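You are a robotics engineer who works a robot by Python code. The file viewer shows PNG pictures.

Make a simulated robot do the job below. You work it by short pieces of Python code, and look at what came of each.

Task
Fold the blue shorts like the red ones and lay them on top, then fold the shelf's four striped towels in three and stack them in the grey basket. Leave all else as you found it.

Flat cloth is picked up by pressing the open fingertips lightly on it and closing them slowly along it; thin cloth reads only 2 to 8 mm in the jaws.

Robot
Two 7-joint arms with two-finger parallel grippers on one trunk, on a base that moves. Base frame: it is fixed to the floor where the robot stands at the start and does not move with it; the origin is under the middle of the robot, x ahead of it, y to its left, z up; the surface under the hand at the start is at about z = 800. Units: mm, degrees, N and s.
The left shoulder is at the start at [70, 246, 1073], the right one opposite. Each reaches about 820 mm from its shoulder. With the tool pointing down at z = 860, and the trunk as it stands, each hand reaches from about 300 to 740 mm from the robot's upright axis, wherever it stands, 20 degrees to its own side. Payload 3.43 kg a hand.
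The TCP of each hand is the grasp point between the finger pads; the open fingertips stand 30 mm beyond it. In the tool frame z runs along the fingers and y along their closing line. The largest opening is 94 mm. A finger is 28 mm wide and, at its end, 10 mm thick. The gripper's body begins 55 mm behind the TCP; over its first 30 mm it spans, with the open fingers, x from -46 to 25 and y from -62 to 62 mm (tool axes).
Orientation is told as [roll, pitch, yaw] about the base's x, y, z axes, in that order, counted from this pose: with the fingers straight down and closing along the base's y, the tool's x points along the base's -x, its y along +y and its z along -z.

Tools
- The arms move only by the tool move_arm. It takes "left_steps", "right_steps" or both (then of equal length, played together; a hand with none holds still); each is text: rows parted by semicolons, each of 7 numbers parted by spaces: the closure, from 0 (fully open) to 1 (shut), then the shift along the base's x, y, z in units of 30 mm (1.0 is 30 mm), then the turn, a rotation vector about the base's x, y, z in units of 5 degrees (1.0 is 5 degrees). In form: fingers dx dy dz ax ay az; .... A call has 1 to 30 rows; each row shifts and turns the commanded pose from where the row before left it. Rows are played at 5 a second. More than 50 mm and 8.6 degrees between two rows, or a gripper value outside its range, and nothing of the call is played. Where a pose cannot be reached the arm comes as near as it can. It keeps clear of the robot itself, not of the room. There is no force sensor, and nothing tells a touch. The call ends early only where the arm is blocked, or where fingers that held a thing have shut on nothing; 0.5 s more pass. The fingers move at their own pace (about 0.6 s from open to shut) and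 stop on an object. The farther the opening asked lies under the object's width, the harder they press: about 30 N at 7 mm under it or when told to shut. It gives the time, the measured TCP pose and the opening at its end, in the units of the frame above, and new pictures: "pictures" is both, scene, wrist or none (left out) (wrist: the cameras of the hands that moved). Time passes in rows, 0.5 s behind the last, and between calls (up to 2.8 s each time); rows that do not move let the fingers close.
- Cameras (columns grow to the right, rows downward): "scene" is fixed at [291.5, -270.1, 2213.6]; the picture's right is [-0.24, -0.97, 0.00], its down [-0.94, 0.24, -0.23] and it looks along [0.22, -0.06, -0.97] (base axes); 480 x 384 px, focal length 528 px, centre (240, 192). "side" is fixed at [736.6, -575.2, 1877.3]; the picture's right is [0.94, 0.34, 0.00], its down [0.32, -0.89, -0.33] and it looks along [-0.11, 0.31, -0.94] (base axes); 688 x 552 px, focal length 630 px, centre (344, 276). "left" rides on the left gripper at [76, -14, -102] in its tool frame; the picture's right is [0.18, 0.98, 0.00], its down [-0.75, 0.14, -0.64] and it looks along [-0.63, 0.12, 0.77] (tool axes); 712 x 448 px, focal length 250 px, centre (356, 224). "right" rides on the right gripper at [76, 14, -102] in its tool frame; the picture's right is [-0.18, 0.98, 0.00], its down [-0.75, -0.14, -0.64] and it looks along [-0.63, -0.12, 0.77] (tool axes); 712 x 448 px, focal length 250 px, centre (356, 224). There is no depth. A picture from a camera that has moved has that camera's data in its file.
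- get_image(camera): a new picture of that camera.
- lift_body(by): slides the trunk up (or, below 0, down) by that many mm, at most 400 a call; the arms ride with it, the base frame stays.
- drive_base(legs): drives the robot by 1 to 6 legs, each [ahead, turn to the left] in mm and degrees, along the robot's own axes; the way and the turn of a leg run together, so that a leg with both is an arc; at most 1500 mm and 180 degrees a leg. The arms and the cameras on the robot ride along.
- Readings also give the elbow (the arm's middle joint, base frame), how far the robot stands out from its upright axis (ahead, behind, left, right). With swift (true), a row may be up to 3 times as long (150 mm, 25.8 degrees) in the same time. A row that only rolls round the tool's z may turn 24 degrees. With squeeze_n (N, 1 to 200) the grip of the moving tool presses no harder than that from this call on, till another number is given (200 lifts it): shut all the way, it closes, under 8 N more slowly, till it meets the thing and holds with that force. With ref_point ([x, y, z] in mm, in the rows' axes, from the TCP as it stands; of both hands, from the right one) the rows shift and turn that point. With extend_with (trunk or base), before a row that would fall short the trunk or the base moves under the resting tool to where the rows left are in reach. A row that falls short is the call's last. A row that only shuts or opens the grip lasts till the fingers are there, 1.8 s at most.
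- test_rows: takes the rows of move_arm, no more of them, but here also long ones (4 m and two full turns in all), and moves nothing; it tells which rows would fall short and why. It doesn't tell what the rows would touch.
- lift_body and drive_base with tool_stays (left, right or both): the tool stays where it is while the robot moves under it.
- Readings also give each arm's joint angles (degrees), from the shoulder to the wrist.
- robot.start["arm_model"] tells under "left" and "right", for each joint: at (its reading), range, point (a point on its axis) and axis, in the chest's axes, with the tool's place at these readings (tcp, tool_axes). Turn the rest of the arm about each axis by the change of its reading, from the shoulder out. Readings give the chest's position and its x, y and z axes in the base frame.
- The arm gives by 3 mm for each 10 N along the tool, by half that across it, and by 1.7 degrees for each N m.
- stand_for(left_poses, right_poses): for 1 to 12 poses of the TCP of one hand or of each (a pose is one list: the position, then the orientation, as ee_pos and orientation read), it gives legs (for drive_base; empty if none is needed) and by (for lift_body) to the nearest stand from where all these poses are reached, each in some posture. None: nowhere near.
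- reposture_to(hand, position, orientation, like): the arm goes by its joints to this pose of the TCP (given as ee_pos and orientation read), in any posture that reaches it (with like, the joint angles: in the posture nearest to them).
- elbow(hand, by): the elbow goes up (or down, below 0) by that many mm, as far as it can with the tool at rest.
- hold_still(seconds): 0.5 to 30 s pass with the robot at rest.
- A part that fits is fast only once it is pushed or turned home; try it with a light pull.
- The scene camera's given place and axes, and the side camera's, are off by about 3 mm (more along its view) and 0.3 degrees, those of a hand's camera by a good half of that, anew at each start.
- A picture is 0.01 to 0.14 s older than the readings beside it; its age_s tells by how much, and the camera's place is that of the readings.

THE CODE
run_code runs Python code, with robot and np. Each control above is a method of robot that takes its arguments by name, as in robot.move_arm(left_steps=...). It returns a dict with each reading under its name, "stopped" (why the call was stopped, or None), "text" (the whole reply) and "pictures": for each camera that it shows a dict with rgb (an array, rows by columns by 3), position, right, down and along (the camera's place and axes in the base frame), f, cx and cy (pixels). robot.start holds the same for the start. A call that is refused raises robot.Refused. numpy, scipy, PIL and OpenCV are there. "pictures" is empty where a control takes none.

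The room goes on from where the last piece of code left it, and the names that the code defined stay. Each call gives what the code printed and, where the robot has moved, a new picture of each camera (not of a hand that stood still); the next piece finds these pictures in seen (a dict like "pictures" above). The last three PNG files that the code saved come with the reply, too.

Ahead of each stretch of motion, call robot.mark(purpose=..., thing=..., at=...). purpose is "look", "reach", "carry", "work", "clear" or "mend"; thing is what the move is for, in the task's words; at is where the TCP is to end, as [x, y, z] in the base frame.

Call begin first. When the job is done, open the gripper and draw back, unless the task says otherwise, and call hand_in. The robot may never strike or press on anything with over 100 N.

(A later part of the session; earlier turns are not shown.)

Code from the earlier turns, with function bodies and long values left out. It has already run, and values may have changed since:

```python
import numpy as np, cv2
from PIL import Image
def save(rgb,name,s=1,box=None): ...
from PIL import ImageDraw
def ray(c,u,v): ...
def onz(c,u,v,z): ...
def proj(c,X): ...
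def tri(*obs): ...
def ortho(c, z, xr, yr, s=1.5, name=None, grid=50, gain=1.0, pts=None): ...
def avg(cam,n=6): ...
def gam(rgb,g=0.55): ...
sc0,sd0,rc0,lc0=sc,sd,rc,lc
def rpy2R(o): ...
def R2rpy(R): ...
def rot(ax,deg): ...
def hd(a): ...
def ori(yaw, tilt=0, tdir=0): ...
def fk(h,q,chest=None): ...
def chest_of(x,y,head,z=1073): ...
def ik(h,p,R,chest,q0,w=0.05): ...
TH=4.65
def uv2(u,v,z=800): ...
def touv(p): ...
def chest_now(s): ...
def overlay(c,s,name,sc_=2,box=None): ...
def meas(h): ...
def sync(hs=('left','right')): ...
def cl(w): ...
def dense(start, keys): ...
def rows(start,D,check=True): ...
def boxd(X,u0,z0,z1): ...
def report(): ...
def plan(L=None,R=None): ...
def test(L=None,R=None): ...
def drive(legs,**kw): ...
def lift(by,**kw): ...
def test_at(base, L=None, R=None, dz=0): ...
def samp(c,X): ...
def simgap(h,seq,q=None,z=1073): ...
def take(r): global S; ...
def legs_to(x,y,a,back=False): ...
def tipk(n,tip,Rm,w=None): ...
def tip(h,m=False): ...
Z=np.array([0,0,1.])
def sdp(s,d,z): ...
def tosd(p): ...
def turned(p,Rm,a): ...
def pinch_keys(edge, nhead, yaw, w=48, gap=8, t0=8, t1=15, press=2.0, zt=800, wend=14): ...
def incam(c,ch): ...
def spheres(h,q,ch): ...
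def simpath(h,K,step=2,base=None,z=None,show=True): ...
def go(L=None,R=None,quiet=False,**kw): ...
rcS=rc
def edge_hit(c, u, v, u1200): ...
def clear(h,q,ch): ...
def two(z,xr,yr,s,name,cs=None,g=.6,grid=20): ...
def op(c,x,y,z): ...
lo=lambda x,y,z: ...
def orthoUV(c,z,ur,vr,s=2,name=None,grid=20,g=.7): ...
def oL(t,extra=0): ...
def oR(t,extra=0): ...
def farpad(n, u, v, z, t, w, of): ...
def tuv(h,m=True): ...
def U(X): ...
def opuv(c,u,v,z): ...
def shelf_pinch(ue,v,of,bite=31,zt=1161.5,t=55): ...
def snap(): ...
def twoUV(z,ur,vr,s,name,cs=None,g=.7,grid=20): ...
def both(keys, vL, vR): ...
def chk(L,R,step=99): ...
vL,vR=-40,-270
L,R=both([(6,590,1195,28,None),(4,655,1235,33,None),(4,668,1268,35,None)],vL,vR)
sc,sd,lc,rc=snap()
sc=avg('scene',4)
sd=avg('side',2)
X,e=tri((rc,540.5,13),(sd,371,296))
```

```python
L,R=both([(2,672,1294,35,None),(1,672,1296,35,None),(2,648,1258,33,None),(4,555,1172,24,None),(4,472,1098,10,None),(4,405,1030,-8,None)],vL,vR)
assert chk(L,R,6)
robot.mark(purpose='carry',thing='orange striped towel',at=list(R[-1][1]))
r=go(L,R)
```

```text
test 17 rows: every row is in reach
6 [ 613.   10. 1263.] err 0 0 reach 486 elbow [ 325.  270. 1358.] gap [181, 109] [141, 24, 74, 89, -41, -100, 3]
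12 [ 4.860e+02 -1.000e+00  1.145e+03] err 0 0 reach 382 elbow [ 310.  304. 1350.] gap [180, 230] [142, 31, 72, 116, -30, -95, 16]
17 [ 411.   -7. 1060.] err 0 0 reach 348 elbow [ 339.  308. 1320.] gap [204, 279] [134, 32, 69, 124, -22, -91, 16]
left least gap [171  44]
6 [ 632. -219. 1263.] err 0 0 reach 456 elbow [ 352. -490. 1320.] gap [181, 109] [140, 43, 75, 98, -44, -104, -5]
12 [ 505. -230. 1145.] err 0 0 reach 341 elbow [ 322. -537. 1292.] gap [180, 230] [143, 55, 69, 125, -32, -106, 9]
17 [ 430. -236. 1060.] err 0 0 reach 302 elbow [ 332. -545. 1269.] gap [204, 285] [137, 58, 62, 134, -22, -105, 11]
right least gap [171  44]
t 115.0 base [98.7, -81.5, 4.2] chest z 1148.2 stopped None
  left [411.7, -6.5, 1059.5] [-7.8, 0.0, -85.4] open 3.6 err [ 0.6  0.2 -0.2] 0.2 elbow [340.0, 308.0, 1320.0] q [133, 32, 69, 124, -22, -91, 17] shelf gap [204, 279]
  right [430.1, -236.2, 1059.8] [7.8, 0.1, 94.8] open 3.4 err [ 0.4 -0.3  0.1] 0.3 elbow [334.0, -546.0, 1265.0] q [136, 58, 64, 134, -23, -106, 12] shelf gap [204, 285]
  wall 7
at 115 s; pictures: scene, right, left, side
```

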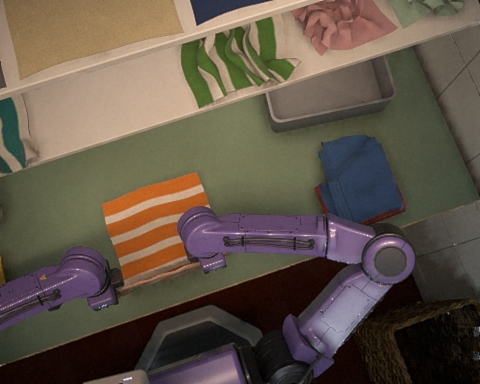

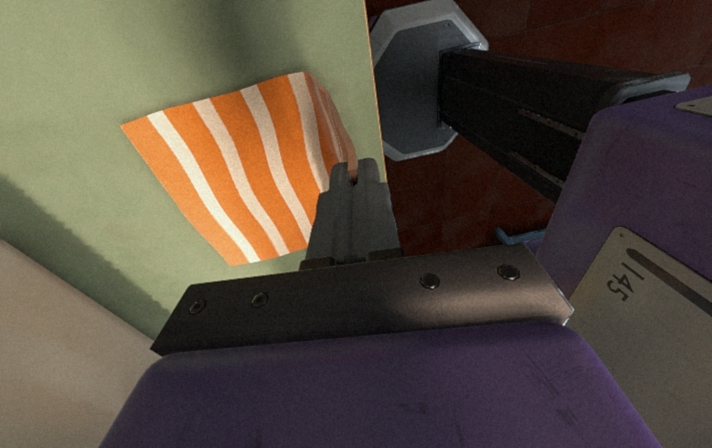

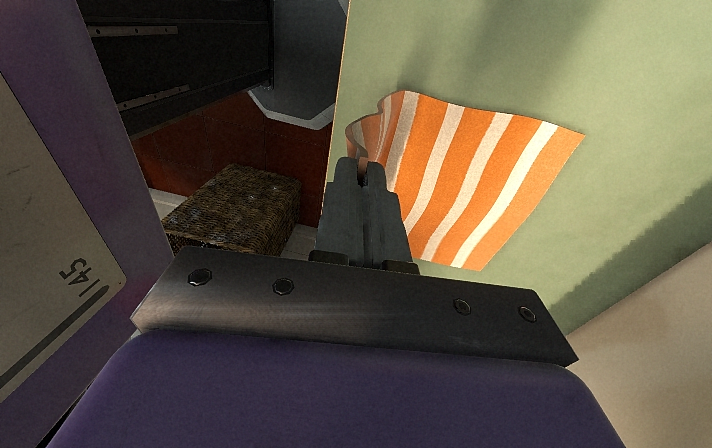

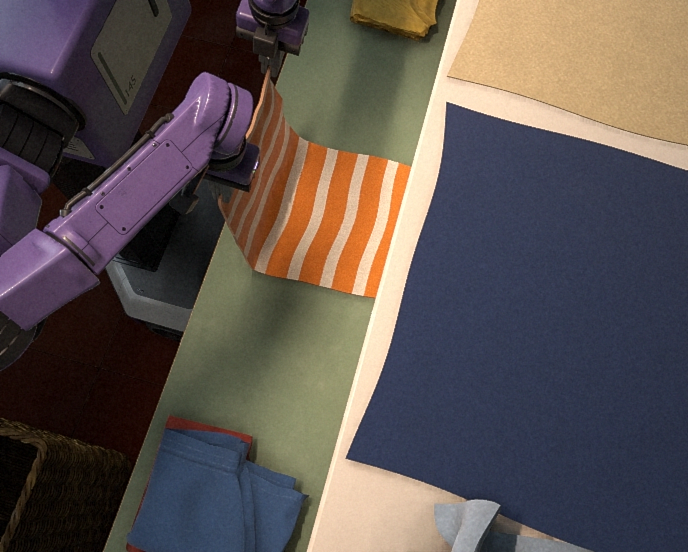

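```python
sc=avg('scene',4);sd=avg('side',2);lc=avg('left',2);rc=avg('right',2)
twoUV(803,(340,740),(-330,20),2.1,'a.png')
```

```text
at 116 s; pictures: a.png
```

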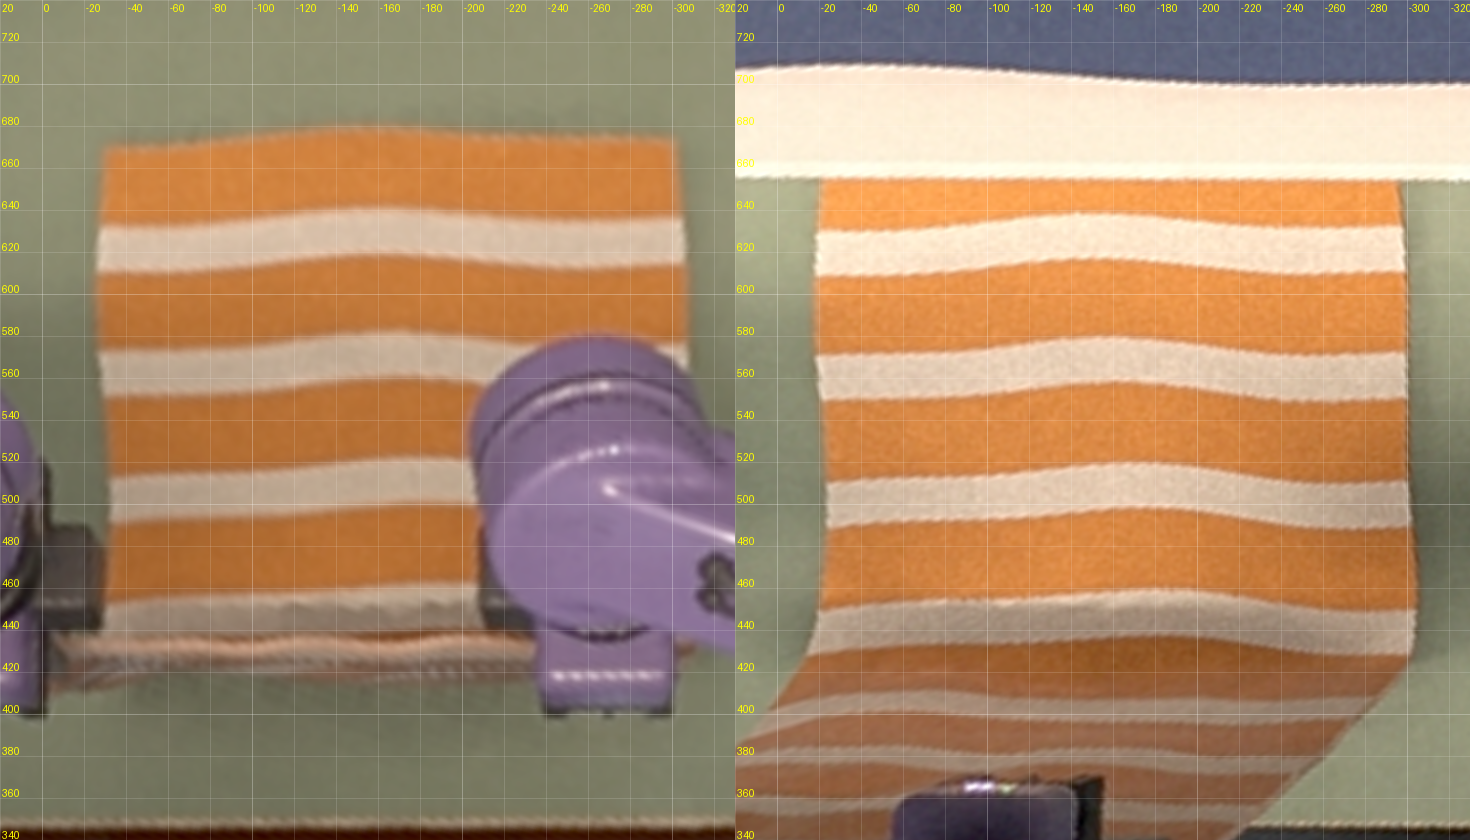

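```python
vL,vR=-46,-277
K=[(4,362,950,-20,None),(3,388,932,-27,None),(3,432,893,-37,None),(3,468,846,-46,None),(2,484,819,-50,None)]
K2=[(3,479,825,-50,20),(3,525,829,-48,24),(7,650,845,-8,36)]
L,R=both(K+K2,vL,vR)
assert chk(L,R,5)
L,R=both(K,vL,vR)
robot.mark(purpose='work',thing='orange striped towel',at=list(R[-1][1]))
r=go(L,R)
L,R=both(K2,vL,vR)
robot.mark(purpose='reach',thing='orange striped towel',at=list(uv2(663,vR,830)))
r=go(L,R)
```

```text
test 28 rows: every row is in reach
5 [381. -15. 971.] err 0 0 reach 349 elbow [ 384.  296. 1268.] gap [193, 275] [119, 28, 64, 124, -26, -83, 12]
10 [452.  -9. 917.] err 0 0 reach 454 elbow [ 419.  269. 1205.] gap [101, 296] [105, 22, 61, 98, -14, -97, 0]
15 [509.  -5. 838.] err 0 0 reach 560 elbow [ 439.  208. 1122.] gap [119, 355] [88, 9, 58, 65, 0, -116, -7]
20 [532.  -3. 847.] err 0 0 reach 574 elbow [ 440.  196. 1123.] gap [105, 354] [88, 7, 58, 58, 2, -120, -7]
25 [620.   4. 865.] err 0 0 reach 577 elbow [ 441.  195. 1157.] gap [48, 325] [95, 6, 59, 57, -19, -102, -17]
28 [656.   7. 875.] err 0 0 reach 560 elbow [ 438.  208. 1181.] gap [33, 306] [100, 9, 58, 64, -35, -86, -18]
left least gap [ 33 274]
5 [ 400. -245.  971.] err 0 0 reach 298 elbow [ 358. -545. 1229.] gap [193, 354] [122, 58, 57, 135, -29, -101, 7]
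10 [ 471. -240.  917.] err 0 0 reach 418 elbow [ 419. -489. 1203.] gap [101, 340] [108, 43, 56, 108, -19, -106, -5]
15 [ 528. -235.  838.] err 0 0 reach 532 elbow [ 462. -414. 1139.] gap [122, 356] [92, 27, 54, 75, -6, -119, -14]
20 [ 551. -233.  847.] err 0 0 reach 547 elbow [ 466. -402. 1141.] gap [105, 352] [92, 24, 54, 70, -3, -122, -15]
25 [ 639. -226.  865.] err 0 0 reach 550 elbow [ 465. -406. 1163.] gap [50, 334] [96, 25, 60, 68, -27, -104, -23]
28 [ 674. -223.  875.] err 0 0 reach 532 elbow [ 458. -423. 1177.] gap [33, 327] [99, 29, 61, 75, -43, -89, -25]
right least gap [ 33 296]
t 119.8 base [98.7, -81.5, 4.2] chest z 1147.9 stopped None
  left [509.3, -4.6, 838.4] [-50.0, -0.2, -85.4] open 3.6 err [0.3 0.1 0.1] 0.2 elbow [439.0, 207.0, 1124.0] q [88, 9, 57, 65, 0, -115, -8] shelf gap [118, 353]
  right [528.0, -234.8, 838.4] [50.1, 0.2, 94.8] open 3.4 err [0.2 0.2 0.1] 0.3 elbow [464.0, -411.0, 1142.0] q [92, 26, 53, 75, -5, -118, -15] shelf gap [120, 352]
  wall 7
t 122.9 base [98.7, -81.5, 4.2] chest z 1147.6 stopped None
  left [656.4, 6.6, 874.7] [-7.8, 0.0, -85.4] open 35.6 err [ 0.6 -0.6 -0. ] 0.2 elbow [438.0, 207.0, 1182.0] q [100, 9, 57, 65, -35, -86, -18] shelf gap [33, 306]
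  right [675.2, -222.9, 874.6] [7.9, 0.1, 94.7] open 35.6 err [ 0.7  0.2 -0.1] 0.2 elbow [459.0, -420.0, 1181.0] q [100, 28, 59, 75, -42, -88, -26] shelf gap [33, 323]
  wall 3
at 123 s; pictures: scene, right, left, side
```

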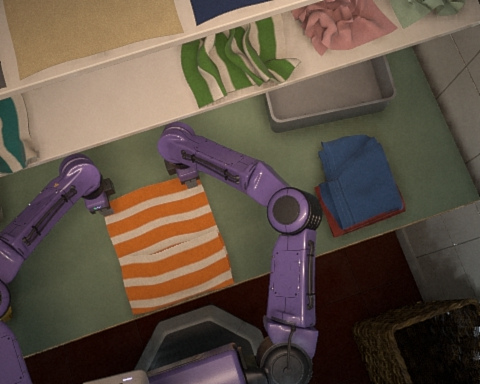

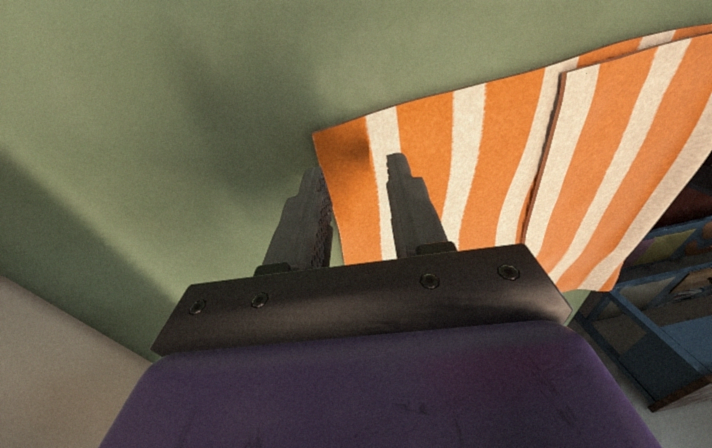

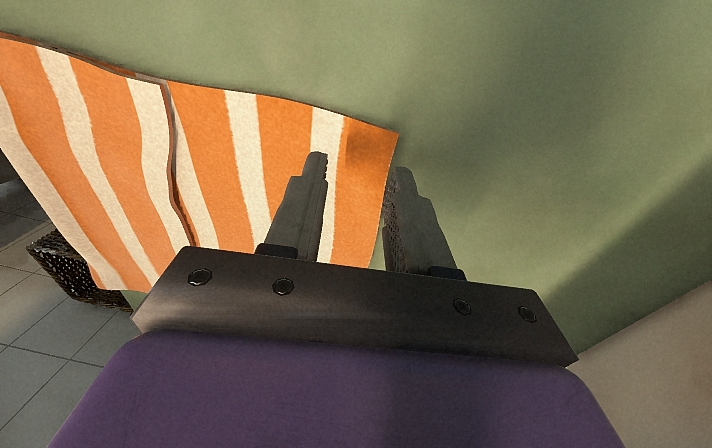

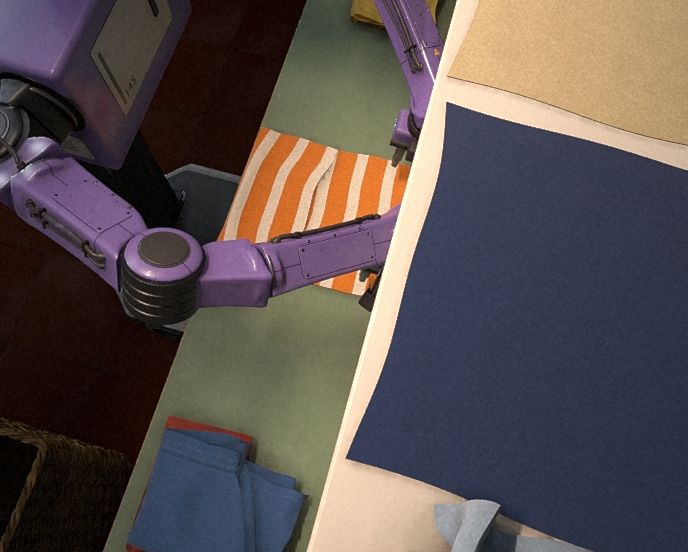

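```python
sc=avg('scene',4);sd=avg('side',2);lc=avg('left',2);rc=avg('right',2)
twoUV(806,(320,720),(-330,20),2.1,'a.png')
twoUV(804,(480,720),(-330,20),2.1,'b.png',cs=(lc,rc))
```

```text
at 123 s; pictures: a.png, b.png
```

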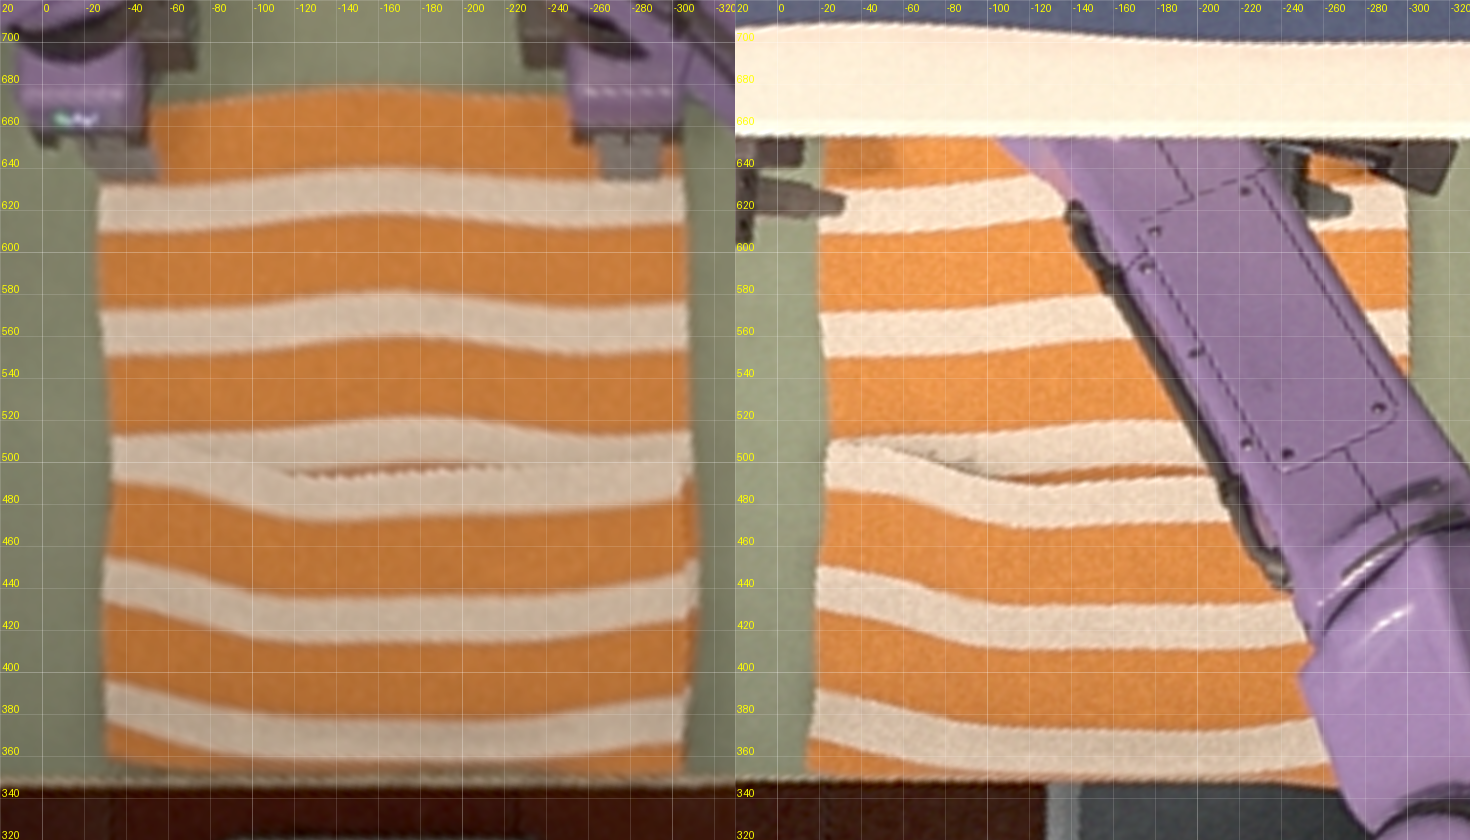

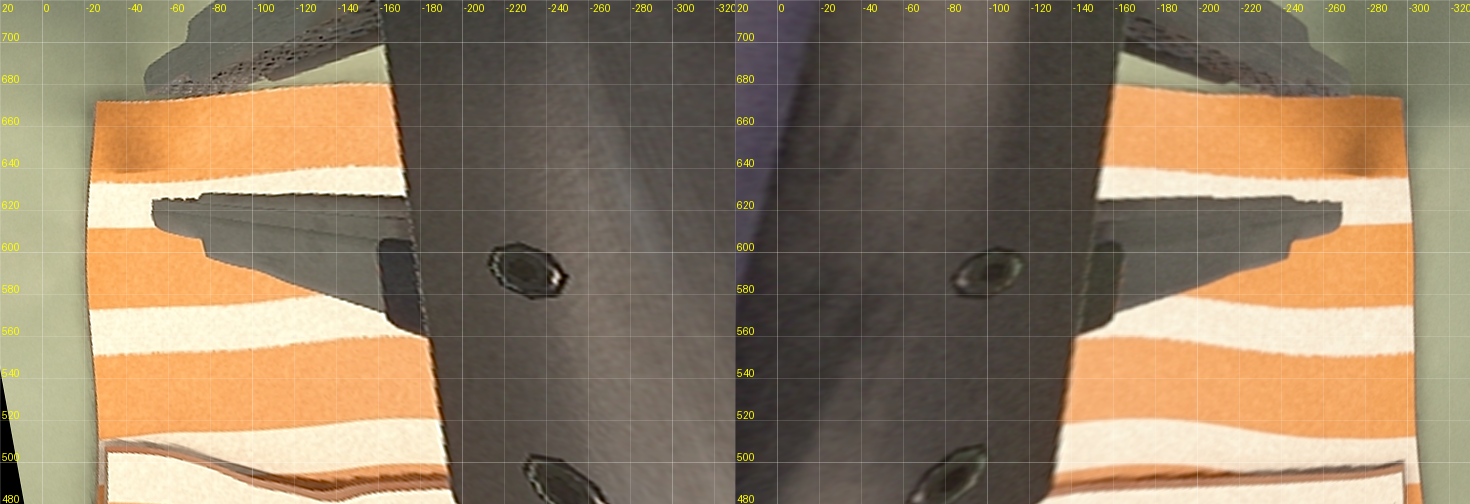

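```python
def edge_pinch(e,nhead,yaw,w=38,t0=4.5,t1=9,zt=800,press=2.0,gap=8):
    p0,Ra,p1,Rb=pinch_keys(e,nhead,yaw,w=w,gap=gap,t0=t0,t1=t1,zt=zt,press=press)
    return [tipk(3,p0+Z*7,Ra,w),tipk(2,p0,Ra)],[tipk(5,p1,Rb,14),tipk(1,p1,Rb,0),tipk(2,p1,Rb,0)]
vL,vR=-50,-272
dL,cL_=edge_pinch(uv2(673,vL),TH,TH-90);dR,cR_=edge_pinch(uv2(674,vR),TH,TH+90)
a,b=both([(3,640,845,0,None)],vL,vR)
assert chk(dL+cL_+a,dR+cR_+b)
robot.mark(purpose='reach',thing='orange striped towel',at=list(dR[-1][1]))
r=go(dL+cL_+a,dR+cR_+b)
```

```text
test 16 rows: every row is in reach
16 [642.   2. 875.] err 0 0 reach 524 elbow [ 432.  224. 1204.] gap [46, 291] [105, 12, 55, 78, -46, -75, -13]
left least gap [ 41 291]
16 [ 660. -219.  875.] err 0 0 reach 492 elbow [ 447. -445. 1194.] gap [47, 324] [104, 33, 57, 88, -54, -78, -21]
right least gap [ 42 324]
t 127.1 base [98.7, -81.5, 4.2] chest z 1148.4 stopped None
  left [642.3, 1.1, 875.4] [0.0, 0.1, -85.3] open 3.4 err [ 0.4 -0.9  0.4] 0.1 elbow [432.0, 222.0, 1205.0] q [105, 12, 55, 78, -46, -75, -13] shelf gap [46, 290]
  right [660.6, -219.3, 875.5] [0.2, 0.0, 94.7] open 2.9 err [ 0.7 -0.1  0.5] 0.2 elbow [447.0, -445.0, 1191.0] q [103, 34, 58, 87, -54, -79, -20] shelf gap [45, 326]
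  wall 7
at 127 s; pictures: scene, right, left, side
```

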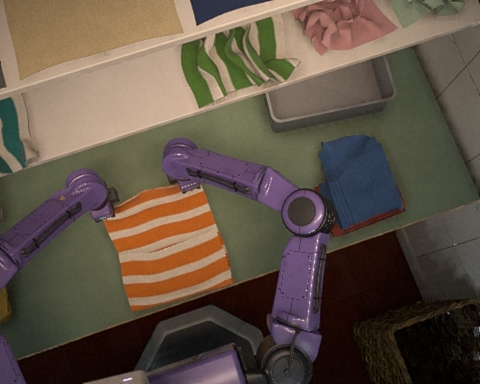

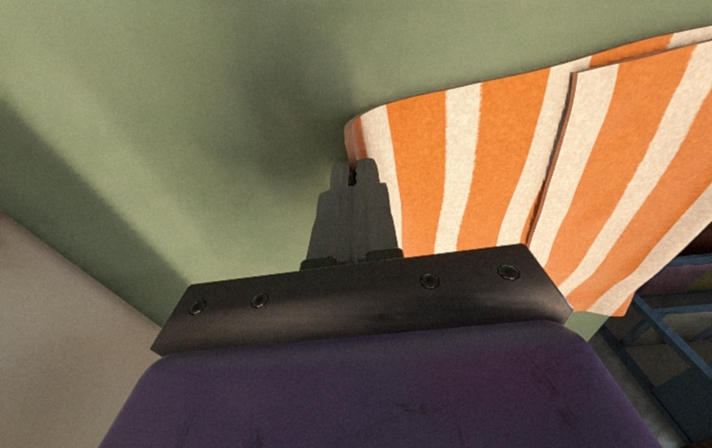

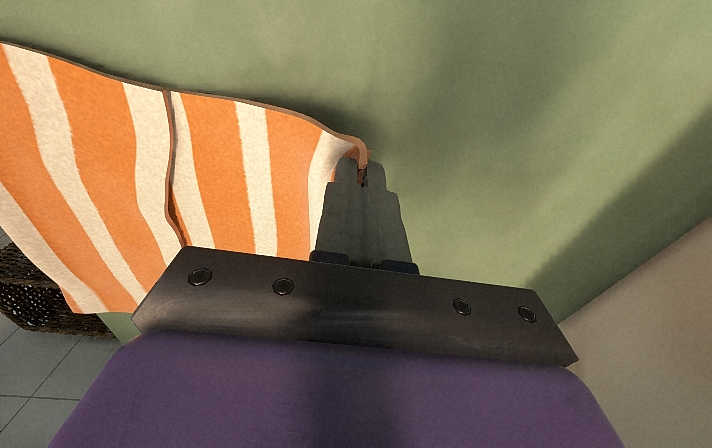

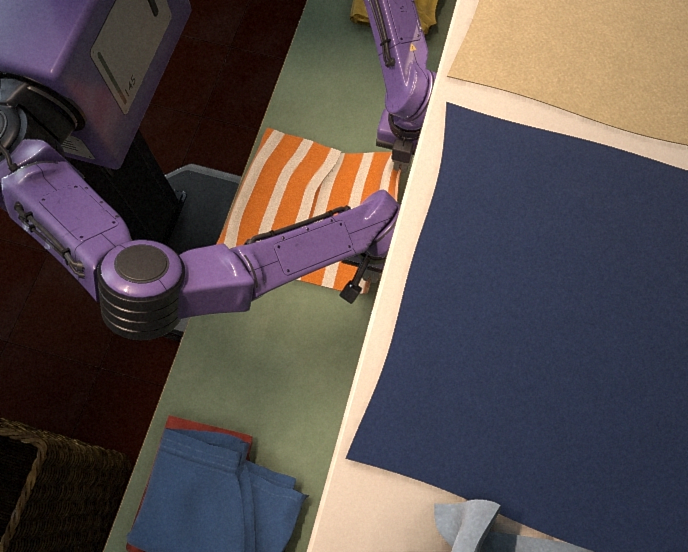

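```python
L,R=both([(2,622,885,6,None),(3,588,920,14,None)],vL,vR)
assert chk(L,R)
robot.mark(purpose='work',thing='orange striped towel',at=list(uv2(372,vR,845)))
r=go(L,R,quiet=True)
r=drive([[-130,0]])
print(tuv('left'),tuv('right'))
K=[(3,420,885,30,None),(4,390,825,47,None)]
K2=[(3,395,831,47,20),(3,352,835,46,24)]
L,R=both(K+K2,vL,vR)
print(chk(L,R,3))
```

```text
test 5 rows: every row is in reach
5 [583.  -3. 949.] err 0 0 reach 423 elbow [ 392.  253. 1289.] gap [102, 259] [123, 18, 53, 106, -61, -66, 7]
left least gap [ 45 259]
5 [ 601. -224.  949.] err 0 0 reach 382 elbow [ 396. -505. 1235.] gap [102, 324] [118, 47, 56, 116, -70, -77, -3]
right least gap [ 45 318]
t 130.1 base [-27.5, -93.3, 3.7] chest z 1148.8 stopped None
  left [456.3, -12.2, 946.9] [13.6, -0.1, -85.3] open 3.4 err [0. 0. 0.] 0.0 elbow [263.0, 243.0, 1290.0] q [124, 18, 52, 106, -60, -65, 7] shelf gap [216, 364]
  right [475.2, -233.2, 947.2] [-13.5, -0.1, 94.6] open 2.9 err [0. 0. 0.] 0.0 elbow [267.0, -513.0, 1238.0] q [118, 47, 56, 116, -69, -76, -3] shelf gap [215, 390]
  wall 3
[460.9 -49.2 917.7] [ 461.7 -270.9  918. ]
test 13 rows: right hand would fall short: row 12, 13 (row 12: joint 4 at its end (1 is at the shoulder); short by 11.0 mm and 0.0 degrees; the last pose is in reach with the trunk moved by 50.0 mm; with extend_with the robot looks for a place from which the rows are in reach)
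3 [408. -17. 911.] err 0 0 reach 348 elbow [ 266.  220. 1301.] gap [303, 363] [126, 13, 47, 124, -94, -62, 43]
6 [376. -20. 856.] err 0 0 reach 328 elbow [ 296.  167. 1258.] gap [329, 362] [117, 2, 42, 128, -114, -81, 78]
9 [374. -20. 849.] err 0 0 reach 330 elbow [ 299.  158. 1249.] gap [325, 364] [115, 0, 41, 128, -115, -85, 82]
12 [345. -22. 855.] err 0 0 reach 311 elbow [ 297.  150. 1253.] gap [328, 364] [116, -1, 43, 132, -112, -89, 86]
13 [333. -23. 856.] err 0 0 reach 304 elbow [ 297.  145. 1254.] gap [329, 364] [116, -2, 43, 133, -110, -90, 88]
left least gap [237 359]
3 [ 426. -238.  911.] err 0 0 reach 294 elbow [ 251. -544. 1209.] gap [303, 474] [115, 55, 50, 135, -106, -74, 21]
6 [ 394. -241.  856.] err 0 0 reach 269 elbow [ 261. -543. 1158.] gap [380, 493] [100, 54, 44, 141, -141, -84, 45]
9 [ 392. -241.  849.] err 0 0 reach 270 elbow [ 263. -541. 1150.] gap [389, 496] [97, 54, 44, 140, -146, -86, 48]
12 [ 363. -243.  855.] err 7 1 reach 253 elbow [ 260. -544. 1143.] gap [408, 503] [95, 55, 44, 144, -145, -92, 50]
13 [ 351. -244.  856.] err 15 1 reach 253 elbow [ 263. -541. 1134.] gap [408, 506] [92, 54, 45, 144, -145, -95, 51]
right least gap [236 413]
False
at 131 s; pictures: scene, right, left, side
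```

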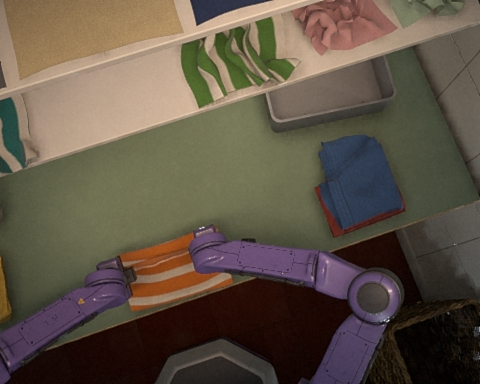

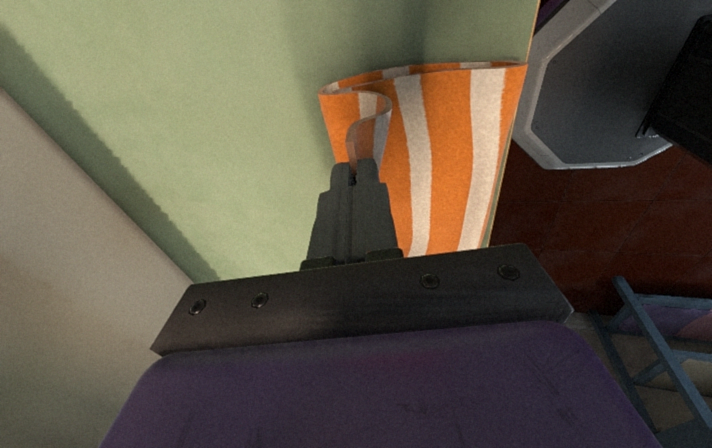

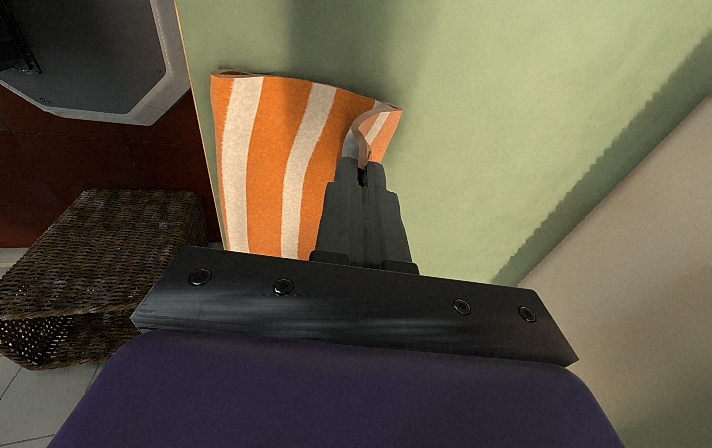

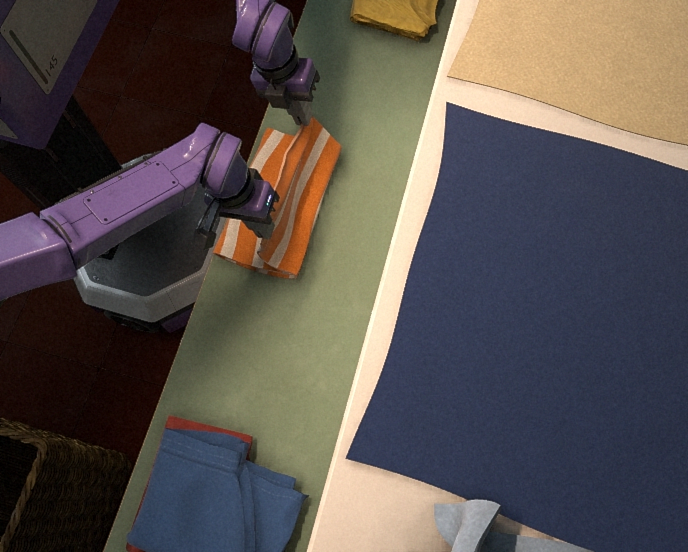

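```python
lc,rc=seen['left'],seen['right']
print('apex2',U(onz(lc,403,110,808)),U(onz(rc,318,93,808)),'apex1',U(onz(lc,210,73,808)),U(onz(rc,528,64,808)))
K=[(3,420,885,28,None),(4,390,824,42,None)]
K2=[(3,396,830,42,20),(3,356,833,33,24)]
L,R=both(K+K2,vL,vR)
print(chk(L,R))
```

```text
apex2 [530.4 -34.8 808. ] [ 519.2 -298.7  808. ] apex1 [365.5 -27.1 808. ] [ 350.3 -296.6  808. ]
test 13 rows: right hand would fall short: row 13 (row 13: joint 4 at its end (1 is at the shoulder); short by 6.0 mm and 1.0 degrees; the last pose is in reach with the trunk moved by 50.0 mm; with extend_with the robot looks for a place from which the rows are in reach)
13 [343. -22. 858.] err 0 0 reach 314 elbow [ 289.  186. 1269.] gap [337, 360] [119, 6, 45, 131, -106, -72, 67]
left least gap [236 359]
13 [ 361. -244.  858.] err 2 0 reach 253 elbow [ 254. -549. 1172.] gap [389, 492] [104, 56, 45, 144, -126, -81, 37]
right least gap [235 412]
False
at 131 s; pictures: scene, side
```

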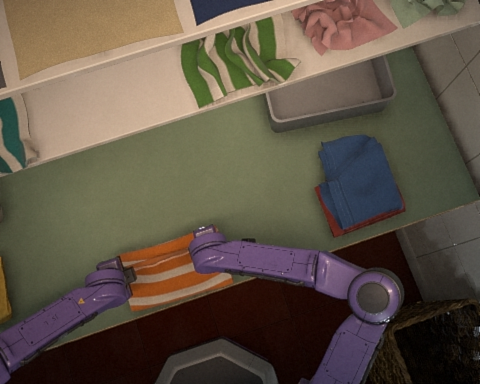

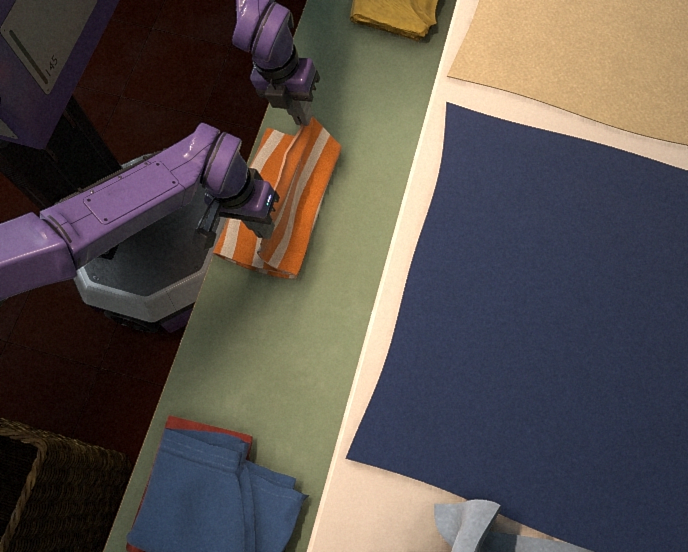

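```python
def shiftu(K,du): return [(n,u+du,z,t,w) for n,u,z,t,w in K]
K=[(3,420,885,28,None),(4,388,824,41,None)]
K2=[(3,394,830,41,20),(3,356,833,27,24),(2,350,850,20,30)]
L=both(shiftu(K+K2,13),vL,vR)[0];R=both(K+K2,vL,vR)[1]
assert chk(L,R)
robot.mark(purpose='work',thing='orange striped towel',at=list(R[1][1]))
r=go(L,R)
```

```text
test 15 rows: every row is in reach
15 [356. -21. 878.] err 0 0 reach 336 elbow [ 278.  226. 1277.] gap [342, 363] [121, 14, 49, 127, -89, -63, 41]
left least gap [232 360]
15 [ 361. -244.  878.] err 0 0 reach 267 elbow [ 247. -550. 1196.] gap [359, 484] [112, 57, 48, 141, -101, -77, 22]
right least gap [235 412]
t 134.4 base [-27.6, -93.3, 3.7] chest z 1149.1 stopped None
  left [353.0, -21.4, 880.0] [20.3, 0.0, -85.4] open 30.2 err [-2.6 -0.2  1.8] 0.3 elbow [265.0, 200.0, 1305.0] q [127, 9, 45, 127, -88, -55, 41] shelf gap [350, 364]
  right [358.2, -244.1, 879.8] [-20.2, 0.1, 94.8] open 29.6 err [-2.5 -0.5  1.6] 0.3 elbow [246.0, -546.0, 1209.0] q [116, 55, 45, 141, -102, -74, 23] shelf gap [361, 478]
  wall 6
at 134 s; pictures: scene, right, left, side
```

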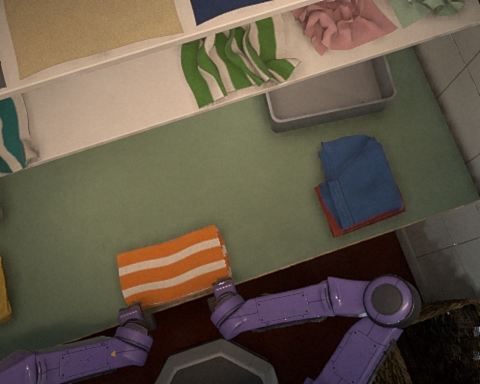

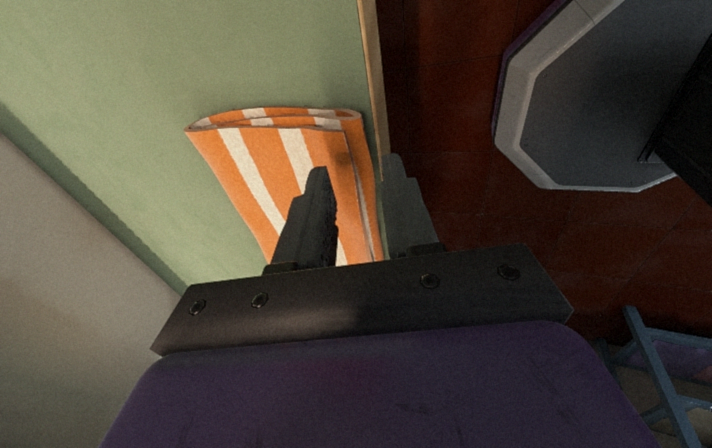

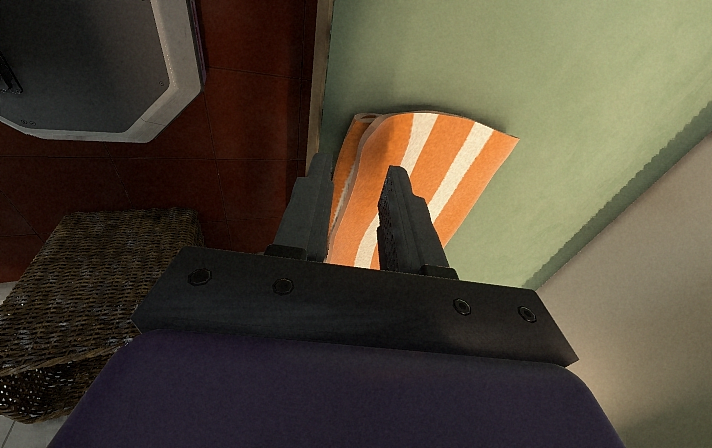

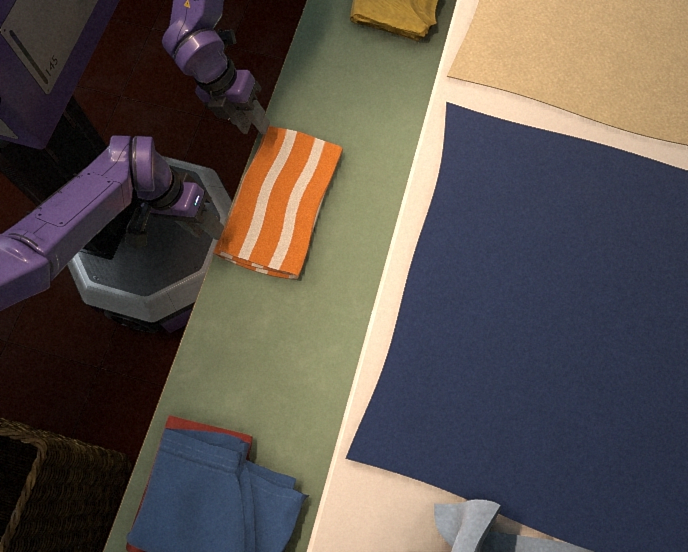

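```python
rcO=rc
sc=avg('scene',4);sd=avg('side',2);lc=avg('left',2);rc=avg('right',2)
twoUV(812,(320,560),(-330,20),2.1,'a.png')
Image.fromarray(np.vstack([lc['rgb'][:300],rc['rgb'][:300]])).resize((1424,1200),Image.LANCZOS).save('c.png')
save(gam(rcO['rgb'],.5),'b.png',4,(480,200,712,448))
```

```text
at 134 s; pictures: a.png, c.png, b.png
```

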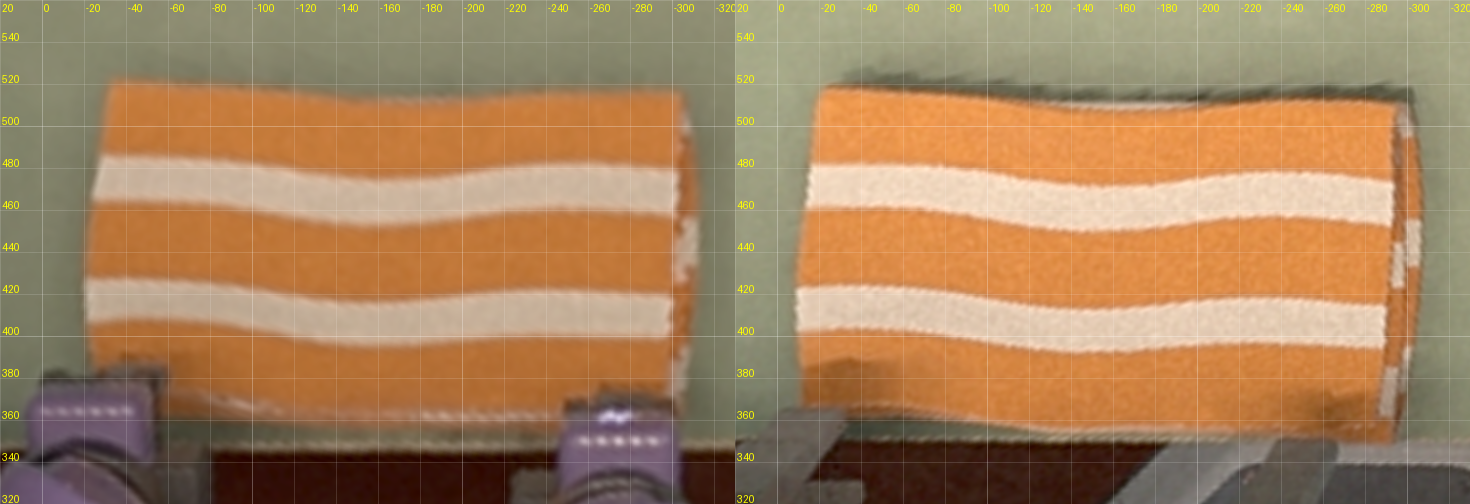

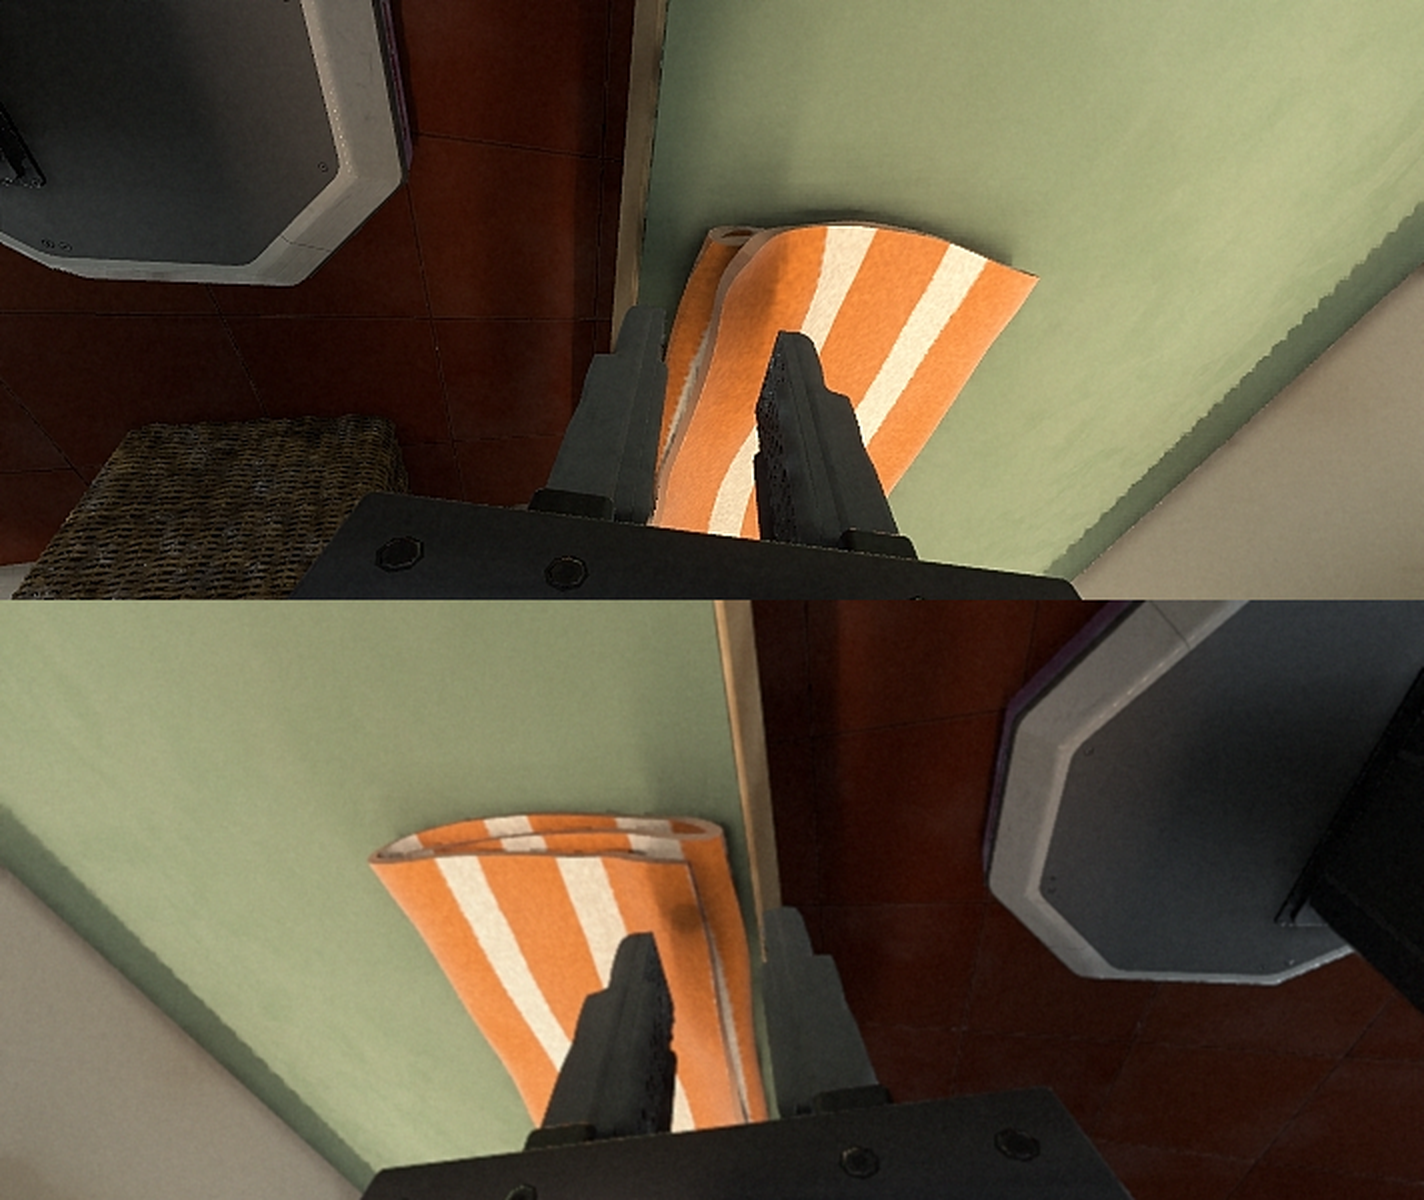

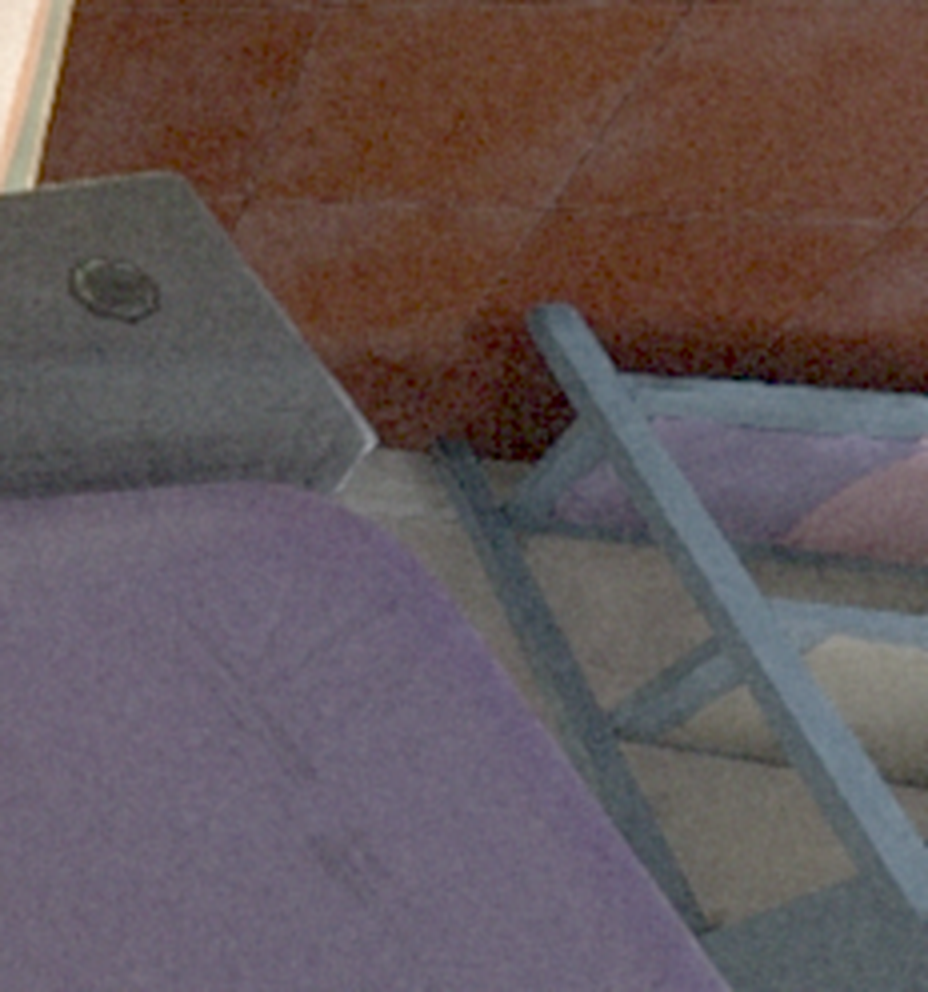

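```python
print('rack legs',[onz(rcO,480+u/4,200+v/4,0).round() for u,v in [(550,310),(450,440)]])
BK=dict(c=np.array([850.,-646,0]),a=-2.,hx=106,hy=172,z=900)
def rrect(hx,hy,r,z,n=6):
    P_=[]
    for sx,sy,a0 in [(1,1,0),(-1,1,90),(-1,-1,180),(1,-1,270)]:
        for a in np.linspace(a0,a0+90,n): P_.append([sx*(hx-r)+r*np.cos(np.radians(a)),sy*(hy-r)+r*np.sin(np.radians(a)),z])
    P_=np.array(P_+P_[:1]);return P_@rot(Z,BK['a']).T+BK['c']
def drawb(c,box,s):
    I=Image.fromarray(gam(c['rgb'],.7)).crop(box);I=I.resize((I.width*s,I.height*s),Image.LANCZOS);d=ImageDraw.Draw(I)
    for P_,col in [(rrect(BK['hx'],BK['hy'],22,BK['z']),(0,255,0)),(rrect(BK['hx']-8,BK['hy']-8,16,BK['z']),(255,255,0)),(rrect(BK['hx']-13,BK['hy']-13,12,803),(255,0,255))]:
        uv=(proj(c,P_)-box[:2])*s;d.line([tuple(p) for p in uv],fill=col)
    return I
drawb(sc0,(250,40,410,145),9).save('a.png');drawb(rcS,(250,145,435,270),8).save('b.png')
```

```text
rack legs [array([-556.,  869.,    0.]), array([-582., 1177.,    0.])]
at 134 s; pictures: a.png, b.png
```

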